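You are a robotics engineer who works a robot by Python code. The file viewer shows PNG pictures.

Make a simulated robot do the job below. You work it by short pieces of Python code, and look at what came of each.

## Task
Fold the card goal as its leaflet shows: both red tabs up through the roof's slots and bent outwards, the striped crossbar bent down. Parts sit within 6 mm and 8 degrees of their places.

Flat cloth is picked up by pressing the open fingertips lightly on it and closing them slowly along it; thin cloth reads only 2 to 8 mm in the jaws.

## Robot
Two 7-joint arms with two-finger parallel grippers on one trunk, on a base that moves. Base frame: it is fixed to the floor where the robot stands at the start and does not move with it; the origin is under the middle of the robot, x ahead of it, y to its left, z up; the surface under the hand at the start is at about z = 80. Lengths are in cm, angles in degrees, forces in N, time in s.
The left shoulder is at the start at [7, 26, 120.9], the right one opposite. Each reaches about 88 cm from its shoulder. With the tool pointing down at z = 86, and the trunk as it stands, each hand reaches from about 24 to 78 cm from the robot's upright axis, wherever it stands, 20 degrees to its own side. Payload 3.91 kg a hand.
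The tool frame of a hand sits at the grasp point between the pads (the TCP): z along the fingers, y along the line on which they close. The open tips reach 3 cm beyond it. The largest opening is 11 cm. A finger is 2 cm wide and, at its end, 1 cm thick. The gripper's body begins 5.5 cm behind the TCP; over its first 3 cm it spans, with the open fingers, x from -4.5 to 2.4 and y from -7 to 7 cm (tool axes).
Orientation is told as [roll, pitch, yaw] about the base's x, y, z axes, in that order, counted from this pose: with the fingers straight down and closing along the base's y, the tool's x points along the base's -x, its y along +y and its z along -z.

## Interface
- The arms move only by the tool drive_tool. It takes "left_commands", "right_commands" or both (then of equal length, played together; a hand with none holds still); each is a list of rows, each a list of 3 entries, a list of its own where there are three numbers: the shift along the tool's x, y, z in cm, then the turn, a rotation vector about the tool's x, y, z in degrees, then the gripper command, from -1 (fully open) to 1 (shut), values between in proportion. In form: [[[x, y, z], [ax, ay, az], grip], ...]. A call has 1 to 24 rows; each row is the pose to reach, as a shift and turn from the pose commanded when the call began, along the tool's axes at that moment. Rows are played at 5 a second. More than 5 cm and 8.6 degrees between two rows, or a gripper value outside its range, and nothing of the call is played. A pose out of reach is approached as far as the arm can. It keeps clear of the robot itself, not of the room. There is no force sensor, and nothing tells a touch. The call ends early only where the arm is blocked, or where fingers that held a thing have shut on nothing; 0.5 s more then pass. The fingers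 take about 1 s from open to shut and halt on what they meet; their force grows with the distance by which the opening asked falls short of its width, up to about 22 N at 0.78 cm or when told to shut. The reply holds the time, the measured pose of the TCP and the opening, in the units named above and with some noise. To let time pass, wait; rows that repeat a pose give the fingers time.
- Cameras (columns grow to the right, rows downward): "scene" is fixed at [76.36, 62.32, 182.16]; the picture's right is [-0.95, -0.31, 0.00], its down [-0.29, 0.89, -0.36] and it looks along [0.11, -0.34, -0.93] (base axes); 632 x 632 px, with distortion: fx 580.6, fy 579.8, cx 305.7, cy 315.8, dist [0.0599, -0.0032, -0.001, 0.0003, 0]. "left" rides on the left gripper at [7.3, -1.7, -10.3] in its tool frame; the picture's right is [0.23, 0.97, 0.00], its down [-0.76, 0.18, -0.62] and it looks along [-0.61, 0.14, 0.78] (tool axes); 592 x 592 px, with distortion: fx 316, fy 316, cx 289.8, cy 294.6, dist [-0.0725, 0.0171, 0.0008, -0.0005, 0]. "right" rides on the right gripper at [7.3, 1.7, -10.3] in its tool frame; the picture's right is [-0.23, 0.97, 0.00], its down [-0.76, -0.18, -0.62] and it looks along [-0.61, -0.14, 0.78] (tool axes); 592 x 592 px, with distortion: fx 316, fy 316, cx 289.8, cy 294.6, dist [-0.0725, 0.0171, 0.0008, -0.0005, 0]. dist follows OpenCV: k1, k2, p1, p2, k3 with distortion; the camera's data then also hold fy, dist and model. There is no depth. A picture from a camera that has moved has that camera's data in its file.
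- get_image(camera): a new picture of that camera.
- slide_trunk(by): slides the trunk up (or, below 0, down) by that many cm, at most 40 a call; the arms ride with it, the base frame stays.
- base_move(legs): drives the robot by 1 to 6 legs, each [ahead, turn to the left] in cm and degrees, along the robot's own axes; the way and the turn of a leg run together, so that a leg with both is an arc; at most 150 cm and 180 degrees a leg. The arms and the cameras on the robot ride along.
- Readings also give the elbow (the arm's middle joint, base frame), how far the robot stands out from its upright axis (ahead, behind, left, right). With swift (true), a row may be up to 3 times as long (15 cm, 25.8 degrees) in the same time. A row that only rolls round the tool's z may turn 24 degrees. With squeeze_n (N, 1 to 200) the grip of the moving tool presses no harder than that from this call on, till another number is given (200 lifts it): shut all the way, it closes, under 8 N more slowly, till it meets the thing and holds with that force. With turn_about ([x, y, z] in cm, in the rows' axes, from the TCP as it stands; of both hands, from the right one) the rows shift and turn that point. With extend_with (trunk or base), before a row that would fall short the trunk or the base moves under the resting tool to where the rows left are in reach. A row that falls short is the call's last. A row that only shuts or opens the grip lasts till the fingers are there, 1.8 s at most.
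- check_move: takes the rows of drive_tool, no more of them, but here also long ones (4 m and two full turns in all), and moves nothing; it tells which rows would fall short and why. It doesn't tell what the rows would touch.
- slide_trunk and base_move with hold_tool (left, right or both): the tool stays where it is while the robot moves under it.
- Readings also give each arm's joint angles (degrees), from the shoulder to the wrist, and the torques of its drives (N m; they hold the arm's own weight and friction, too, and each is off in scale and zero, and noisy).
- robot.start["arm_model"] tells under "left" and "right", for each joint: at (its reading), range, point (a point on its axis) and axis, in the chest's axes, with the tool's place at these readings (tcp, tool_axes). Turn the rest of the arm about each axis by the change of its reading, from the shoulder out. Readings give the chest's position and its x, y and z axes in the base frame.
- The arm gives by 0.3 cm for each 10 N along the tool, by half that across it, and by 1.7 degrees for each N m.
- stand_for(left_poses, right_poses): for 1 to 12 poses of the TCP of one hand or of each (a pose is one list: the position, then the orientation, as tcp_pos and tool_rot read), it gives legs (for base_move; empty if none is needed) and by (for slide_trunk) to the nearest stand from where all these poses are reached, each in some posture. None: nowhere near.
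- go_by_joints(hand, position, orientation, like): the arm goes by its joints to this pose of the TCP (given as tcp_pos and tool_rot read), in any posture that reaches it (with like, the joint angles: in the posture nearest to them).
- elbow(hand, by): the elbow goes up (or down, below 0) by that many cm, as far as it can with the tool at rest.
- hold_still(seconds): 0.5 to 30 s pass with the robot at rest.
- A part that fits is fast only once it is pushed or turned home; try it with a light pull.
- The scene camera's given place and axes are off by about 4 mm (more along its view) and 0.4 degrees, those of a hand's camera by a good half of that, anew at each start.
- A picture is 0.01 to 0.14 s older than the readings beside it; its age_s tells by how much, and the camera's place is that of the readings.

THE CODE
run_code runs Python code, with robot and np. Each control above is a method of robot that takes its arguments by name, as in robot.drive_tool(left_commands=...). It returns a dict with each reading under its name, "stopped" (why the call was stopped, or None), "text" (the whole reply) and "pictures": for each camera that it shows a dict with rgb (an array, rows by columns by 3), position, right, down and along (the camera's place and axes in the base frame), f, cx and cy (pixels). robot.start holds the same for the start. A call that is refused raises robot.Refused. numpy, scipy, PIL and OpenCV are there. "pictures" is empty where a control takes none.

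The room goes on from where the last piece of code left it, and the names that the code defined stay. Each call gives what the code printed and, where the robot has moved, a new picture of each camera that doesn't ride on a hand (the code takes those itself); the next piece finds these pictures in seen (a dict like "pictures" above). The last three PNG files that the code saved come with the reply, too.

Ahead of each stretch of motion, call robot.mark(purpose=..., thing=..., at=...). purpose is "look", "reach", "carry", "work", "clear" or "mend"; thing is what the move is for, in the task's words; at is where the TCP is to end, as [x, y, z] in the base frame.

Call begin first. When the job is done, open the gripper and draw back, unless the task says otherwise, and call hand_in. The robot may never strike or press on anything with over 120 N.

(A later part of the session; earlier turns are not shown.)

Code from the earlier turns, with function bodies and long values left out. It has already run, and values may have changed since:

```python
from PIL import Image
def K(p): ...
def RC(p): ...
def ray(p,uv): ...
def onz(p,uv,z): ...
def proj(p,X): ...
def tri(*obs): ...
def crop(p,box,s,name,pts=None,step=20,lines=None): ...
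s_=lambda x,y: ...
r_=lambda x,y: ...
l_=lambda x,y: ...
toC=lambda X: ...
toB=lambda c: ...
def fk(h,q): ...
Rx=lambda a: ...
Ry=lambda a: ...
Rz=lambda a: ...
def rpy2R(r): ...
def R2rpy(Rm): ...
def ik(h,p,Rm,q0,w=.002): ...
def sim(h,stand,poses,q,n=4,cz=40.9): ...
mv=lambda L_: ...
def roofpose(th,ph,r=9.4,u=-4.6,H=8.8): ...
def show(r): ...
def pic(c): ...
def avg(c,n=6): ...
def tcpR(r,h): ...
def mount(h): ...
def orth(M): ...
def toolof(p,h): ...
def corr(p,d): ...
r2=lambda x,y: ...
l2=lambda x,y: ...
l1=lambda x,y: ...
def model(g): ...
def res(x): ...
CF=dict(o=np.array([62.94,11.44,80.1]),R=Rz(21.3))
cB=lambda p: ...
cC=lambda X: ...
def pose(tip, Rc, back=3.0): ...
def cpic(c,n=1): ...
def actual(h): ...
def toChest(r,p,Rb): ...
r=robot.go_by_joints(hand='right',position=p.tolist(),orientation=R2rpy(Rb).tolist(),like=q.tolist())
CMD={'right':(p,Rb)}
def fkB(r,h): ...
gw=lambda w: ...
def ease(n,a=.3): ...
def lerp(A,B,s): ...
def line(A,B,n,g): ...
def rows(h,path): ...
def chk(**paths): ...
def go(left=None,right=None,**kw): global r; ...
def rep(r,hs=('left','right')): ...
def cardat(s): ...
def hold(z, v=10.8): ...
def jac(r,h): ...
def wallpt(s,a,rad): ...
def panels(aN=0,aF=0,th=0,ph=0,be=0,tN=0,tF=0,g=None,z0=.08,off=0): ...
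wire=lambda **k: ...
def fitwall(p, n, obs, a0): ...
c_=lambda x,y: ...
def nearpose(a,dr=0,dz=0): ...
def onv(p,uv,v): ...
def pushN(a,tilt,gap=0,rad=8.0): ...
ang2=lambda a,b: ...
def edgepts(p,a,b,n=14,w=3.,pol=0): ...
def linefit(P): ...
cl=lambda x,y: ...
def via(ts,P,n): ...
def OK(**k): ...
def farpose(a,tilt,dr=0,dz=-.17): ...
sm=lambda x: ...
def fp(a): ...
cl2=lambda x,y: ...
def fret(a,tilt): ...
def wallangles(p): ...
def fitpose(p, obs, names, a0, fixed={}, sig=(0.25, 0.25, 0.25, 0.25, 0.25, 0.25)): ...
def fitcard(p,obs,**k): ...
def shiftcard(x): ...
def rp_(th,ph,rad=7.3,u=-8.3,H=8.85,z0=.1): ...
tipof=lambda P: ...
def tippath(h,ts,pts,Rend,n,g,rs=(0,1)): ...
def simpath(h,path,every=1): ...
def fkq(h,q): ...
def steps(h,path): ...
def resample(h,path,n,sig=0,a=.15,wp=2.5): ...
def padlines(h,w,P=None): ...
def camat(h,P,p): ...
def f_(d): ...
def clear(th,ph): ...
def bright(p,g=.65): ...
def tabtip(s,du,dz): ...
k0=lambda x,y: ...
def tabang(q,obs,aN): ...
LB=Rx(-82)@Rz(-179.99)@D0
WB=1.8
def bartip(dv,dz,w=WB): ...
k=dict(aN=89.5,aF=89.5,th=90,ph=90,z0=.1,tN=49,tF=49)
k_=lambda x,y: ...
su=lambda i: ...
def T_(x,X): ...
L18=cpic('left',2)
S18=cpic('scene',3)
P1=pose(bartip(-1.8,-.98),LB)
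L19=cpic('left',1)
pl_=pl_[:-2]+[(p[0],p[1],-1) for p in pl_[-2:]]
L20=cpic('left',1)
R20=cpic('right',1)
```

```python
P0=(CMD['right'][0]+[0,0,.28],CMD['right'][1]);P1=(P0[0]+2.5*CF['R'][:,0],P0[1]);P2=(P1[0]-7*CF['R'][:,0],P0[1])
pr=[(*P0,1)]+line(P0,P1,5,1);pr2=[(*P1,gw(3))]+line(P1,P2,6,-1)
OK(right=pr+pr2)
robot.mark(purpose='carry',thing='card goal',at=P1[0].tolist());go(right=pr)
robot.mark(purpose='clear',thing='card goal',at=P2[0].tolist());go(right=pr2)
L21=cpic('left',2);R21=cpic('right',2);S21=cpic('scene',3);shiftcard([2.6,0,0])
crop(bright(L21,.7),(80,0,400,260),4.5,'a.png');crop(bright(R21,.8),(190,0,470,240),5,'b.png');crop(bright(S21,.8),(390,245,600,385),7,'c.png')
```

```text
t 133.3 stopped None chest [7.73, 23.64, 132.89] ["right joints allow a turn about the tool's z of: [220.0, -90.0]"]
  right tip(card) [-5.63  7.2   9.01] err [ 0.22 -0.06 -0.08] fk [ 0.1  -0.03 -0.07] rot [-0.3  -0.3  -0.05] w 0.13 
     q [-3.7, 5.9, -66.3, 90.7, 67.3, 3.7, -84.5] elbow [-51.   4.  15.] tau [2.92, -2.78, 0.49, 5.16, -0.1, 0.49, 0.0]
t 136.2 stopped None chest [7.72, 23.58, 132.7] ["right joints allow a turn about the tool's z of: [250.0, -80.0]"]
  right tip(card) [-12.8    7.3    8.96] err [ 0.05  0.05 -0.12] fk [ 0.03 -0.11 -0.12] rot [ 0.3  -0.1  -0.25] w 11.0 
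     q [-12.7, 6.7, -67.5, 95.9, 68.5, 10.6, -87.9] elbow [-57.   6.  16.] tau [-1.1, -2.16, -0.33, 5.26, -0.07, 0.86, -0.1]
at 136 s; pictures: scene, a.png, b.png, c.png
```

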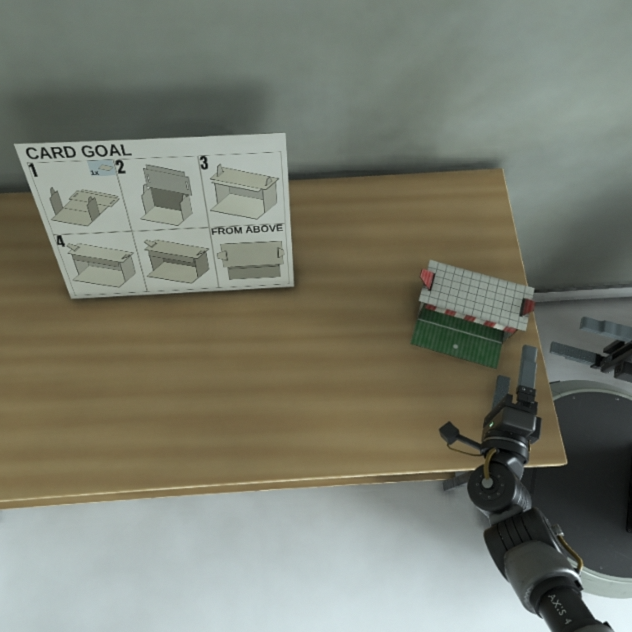

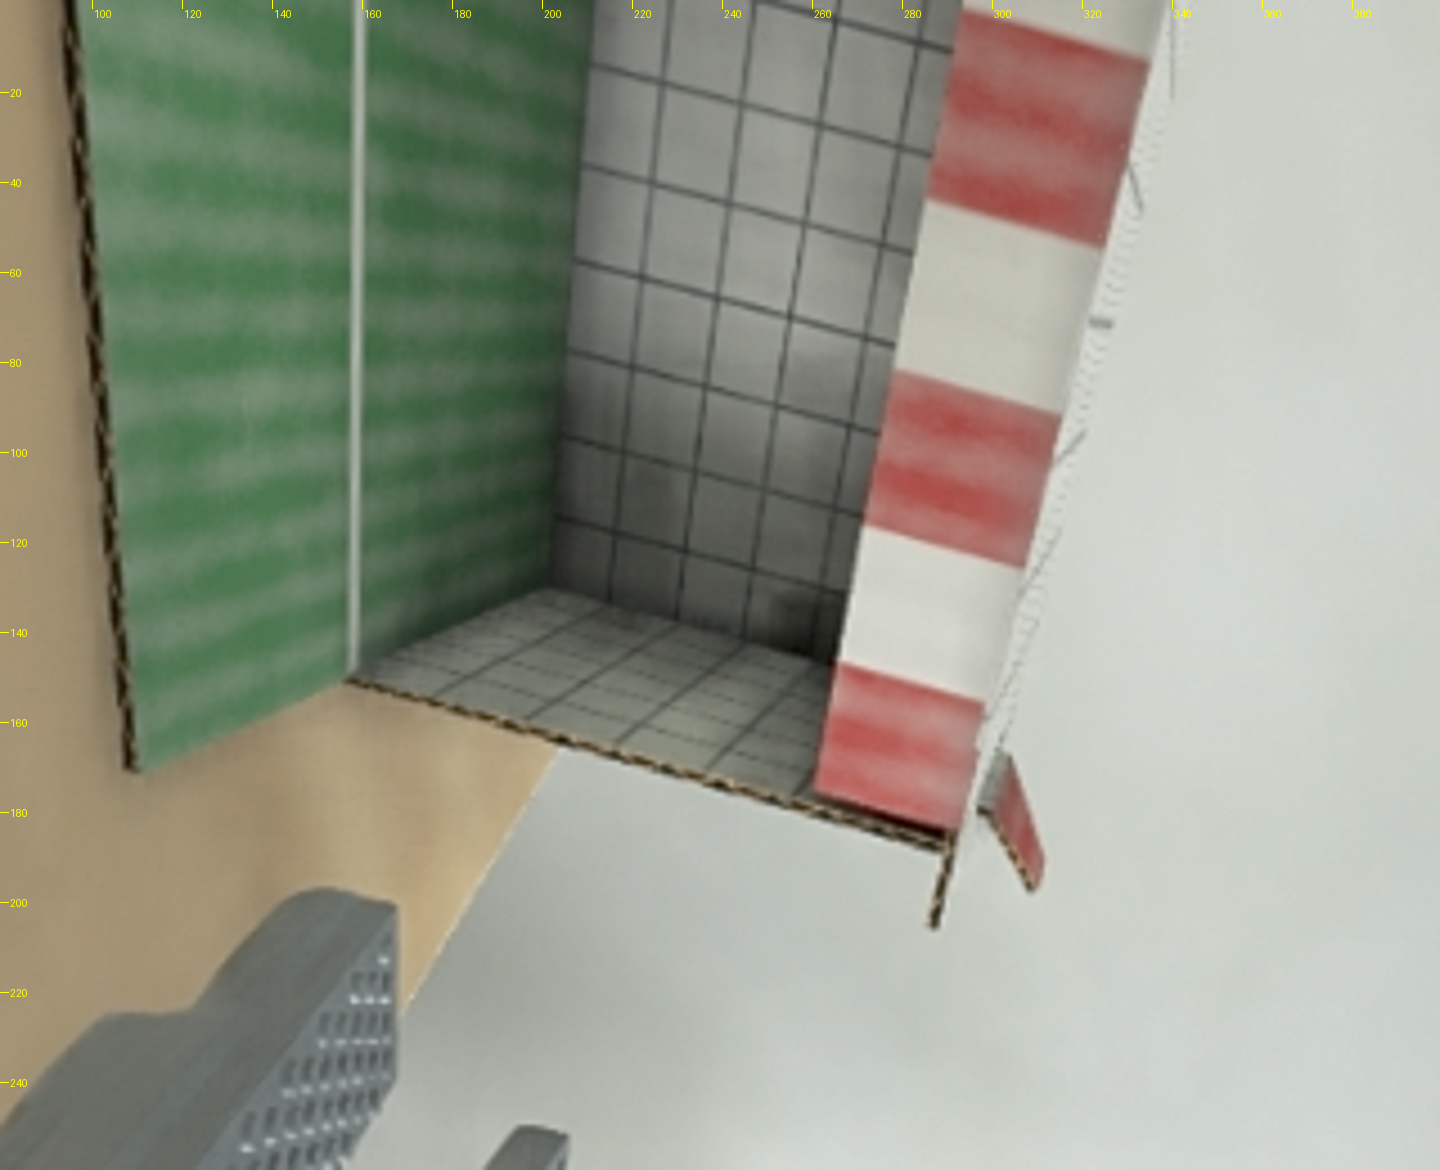

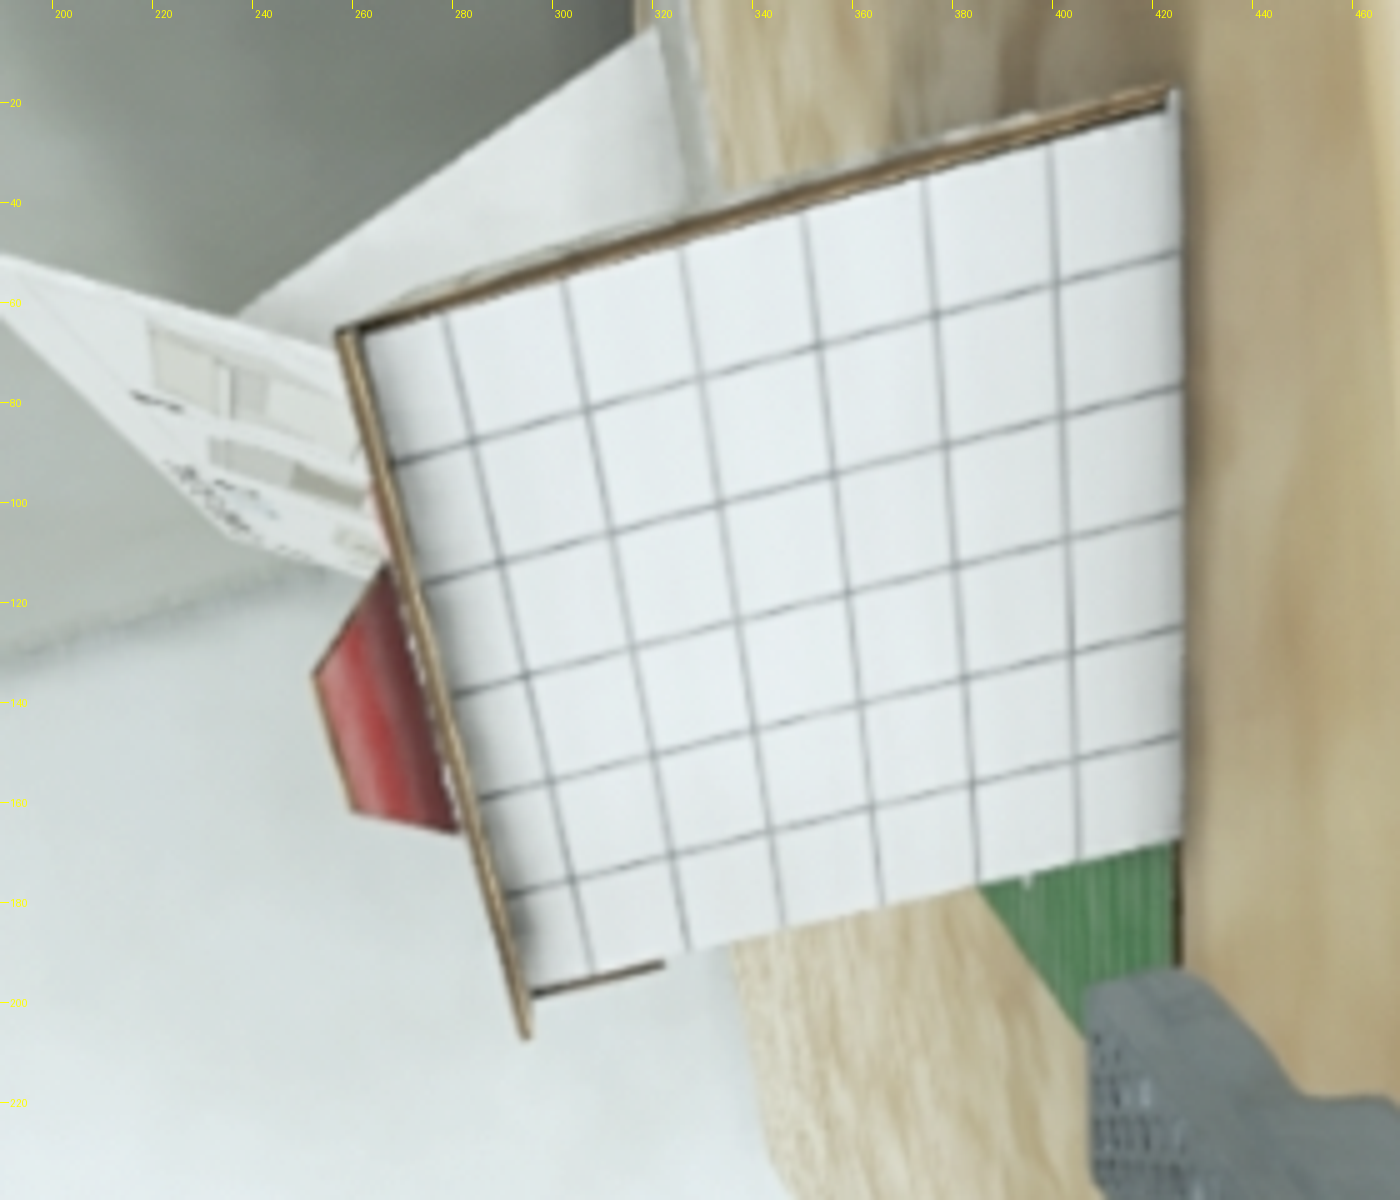

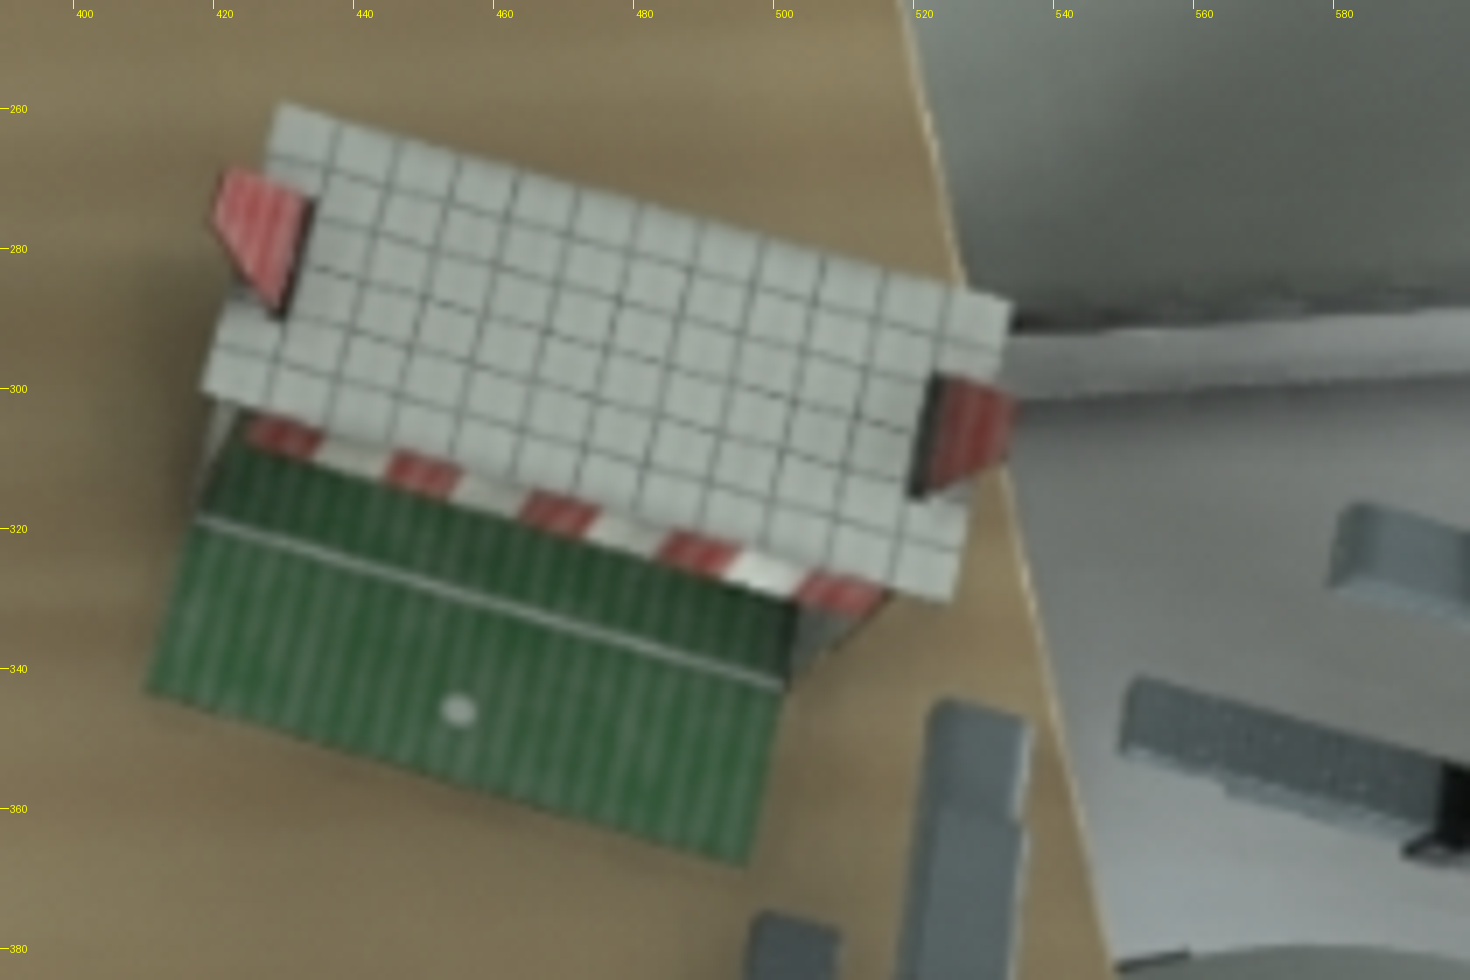

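```python
k_=lambda x,y:(190+x/5-.5,y/5-.5)
fitpose(R21,[('roof',0,0,k_(343,333)),('roof',1,0,k_(527,1040)),('back',0,0,k_(1173,91)),('wallN',3,-.1,k_(1176,839)),('bar',0,0,k_(527,997)),('bar',1,0,k_(666,964)),('tabN',1,0,k_(315,676)),('tabN',2,0,k_(354,812)),('tabN',3,-.1,k_(458,834))],['th','ph','be','tN'],[90,90,90,50],dict(z0=.1,aN=89.5))
k_=lambda x,y:(80+x/4.5-.5,y/4.5-.5)
fitpose(L21,[('floor',3,0,k_(133,772)),('wallN',3,0,k_(346,680)),('wallN',2,0,k_(945,850)),('roof',1,0,k_(933,929)),('bar',1,-.1,k_(812,790)),('tabN',2,0,k_(1034,890)),('tabN',3,0,k_(988,811)),('wallN',0,.1,k_(541,589))],['aN','tN'],[90,50],dict(z0=.1,th=89.3,ph=90.5,be=90))
pl_=line(CMD['left'],(CMD['left'][0]+CF['R']@[0,9,8],CMD['left'][1]),7,-1);pr=line(CMD['right'],(CMD['right'][0]+CF['R']@[-6,-1,2],CMD['right'][1]),7,-1)
OK(left=pl_,right=pr)
robot.mark(purpose='clear',thing='card goal',at=pl_[-1][0].tolist());go(left=pl_,right=pr)
S22=cpic('scene',3);print(np.abs(S22['rgb'].astype(float)-S21['rgb'])[255:335,415:530].mean())
R22=cpic('right',1);L22=cpic('left',1)
Image.fromarray(np.hstack([np.rot90(bright(L22,.8)['rgb']),np.rot90(R22['rgb'],-1)])).save('a.png')
```

```text
{'th': np.float64(89.42), 'ph': np.float64(90.85), 'be': np.float64(91.91), 'tN': np.float64(52.68)} [0.33 0.45 1.83 1.93] [-0.02  0.    0.03  0.35 -0.04  0.25] rms px 0.789778476124577
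{'aN': np.float64(89.01), 'tN': np.float64(50.85)} [0.26 1.64] [ 0.04  0.21  0.26 -0.61  0.01 -0.26] rms px 0.5297289817045686
t 138.0 stopped None chest [7.73, 23.59, 132.73] ["left joints allow a turn about the tool's z of: [150.0, -220.0]", "right joints allow a turn about the tool's z of: [270.0, -80.0]"]
  left tip(card) [-8.17 23.6  17.92] err [-0.07 -0.13 -0.01] fk [-0.14 -0.05 -0.22] rot [-0.    0.09  0.05] w 10.98 
     q [63.6, 48.0, -112.5, 98.3, 10.7, 36.2, -35.8] elbow [ 0. 70. 39.] tau [13.9, 3.25, 6.28, 3.04, 1.6, 0.6, 0.27]
  right tip(card) [-21.41   6.17  10.82] err [ 0.04 -0.08 -0.26] fk [ 0.   -0.13 -0.19] rot [ 0.2  -0.2  -0.15] w 11.0 
     q [-21.3, 9.0, -68.3, 103.6, 68.1, 16.5, -92.9] elbow [-62.   6.  17.] tau [-4.4, -1.77, -0.94, 4.76, -0.24, 0.91, -0.02]
3.0668115942028984
at 138 s; pictures: scene, a.png
```

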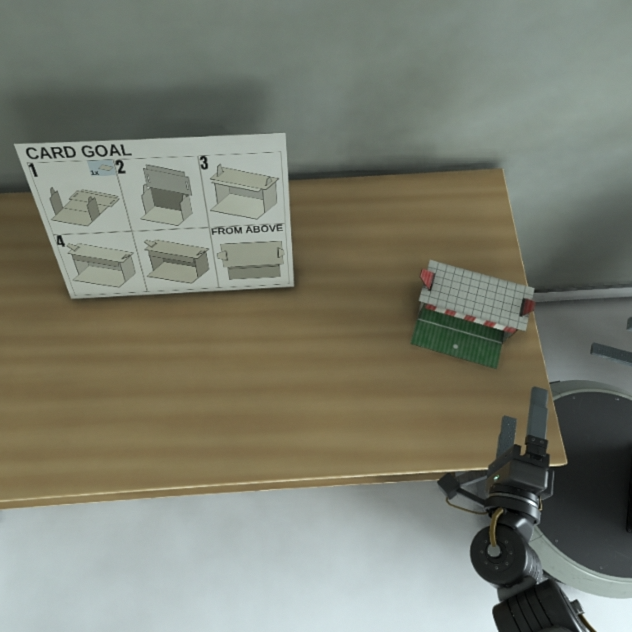

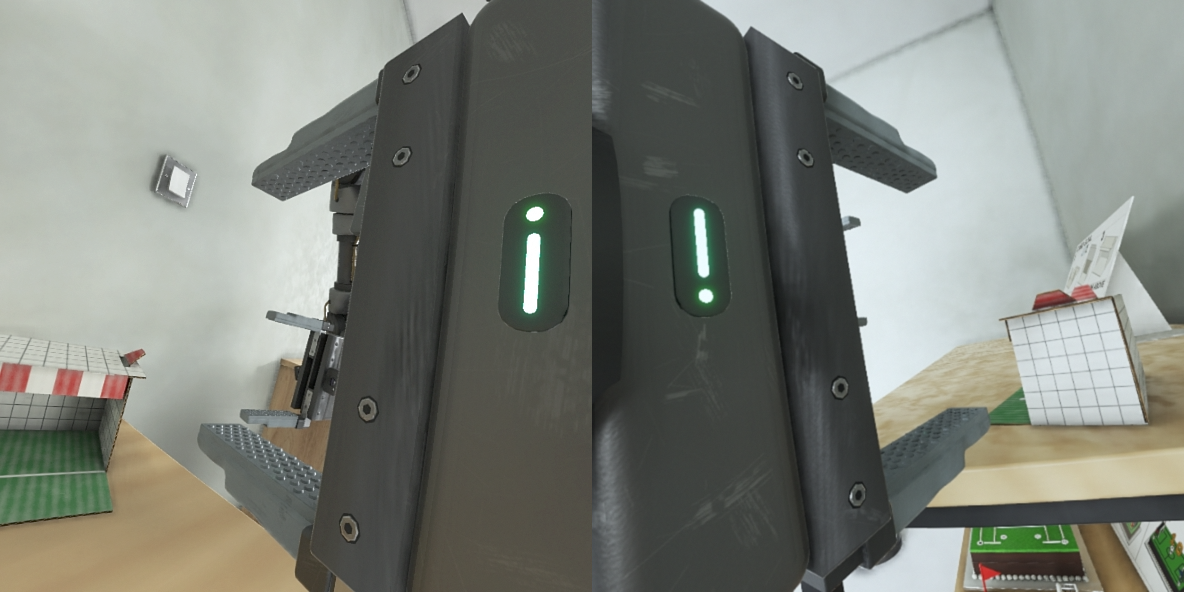

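Request:
hand_in()

```text
Handed in.
```

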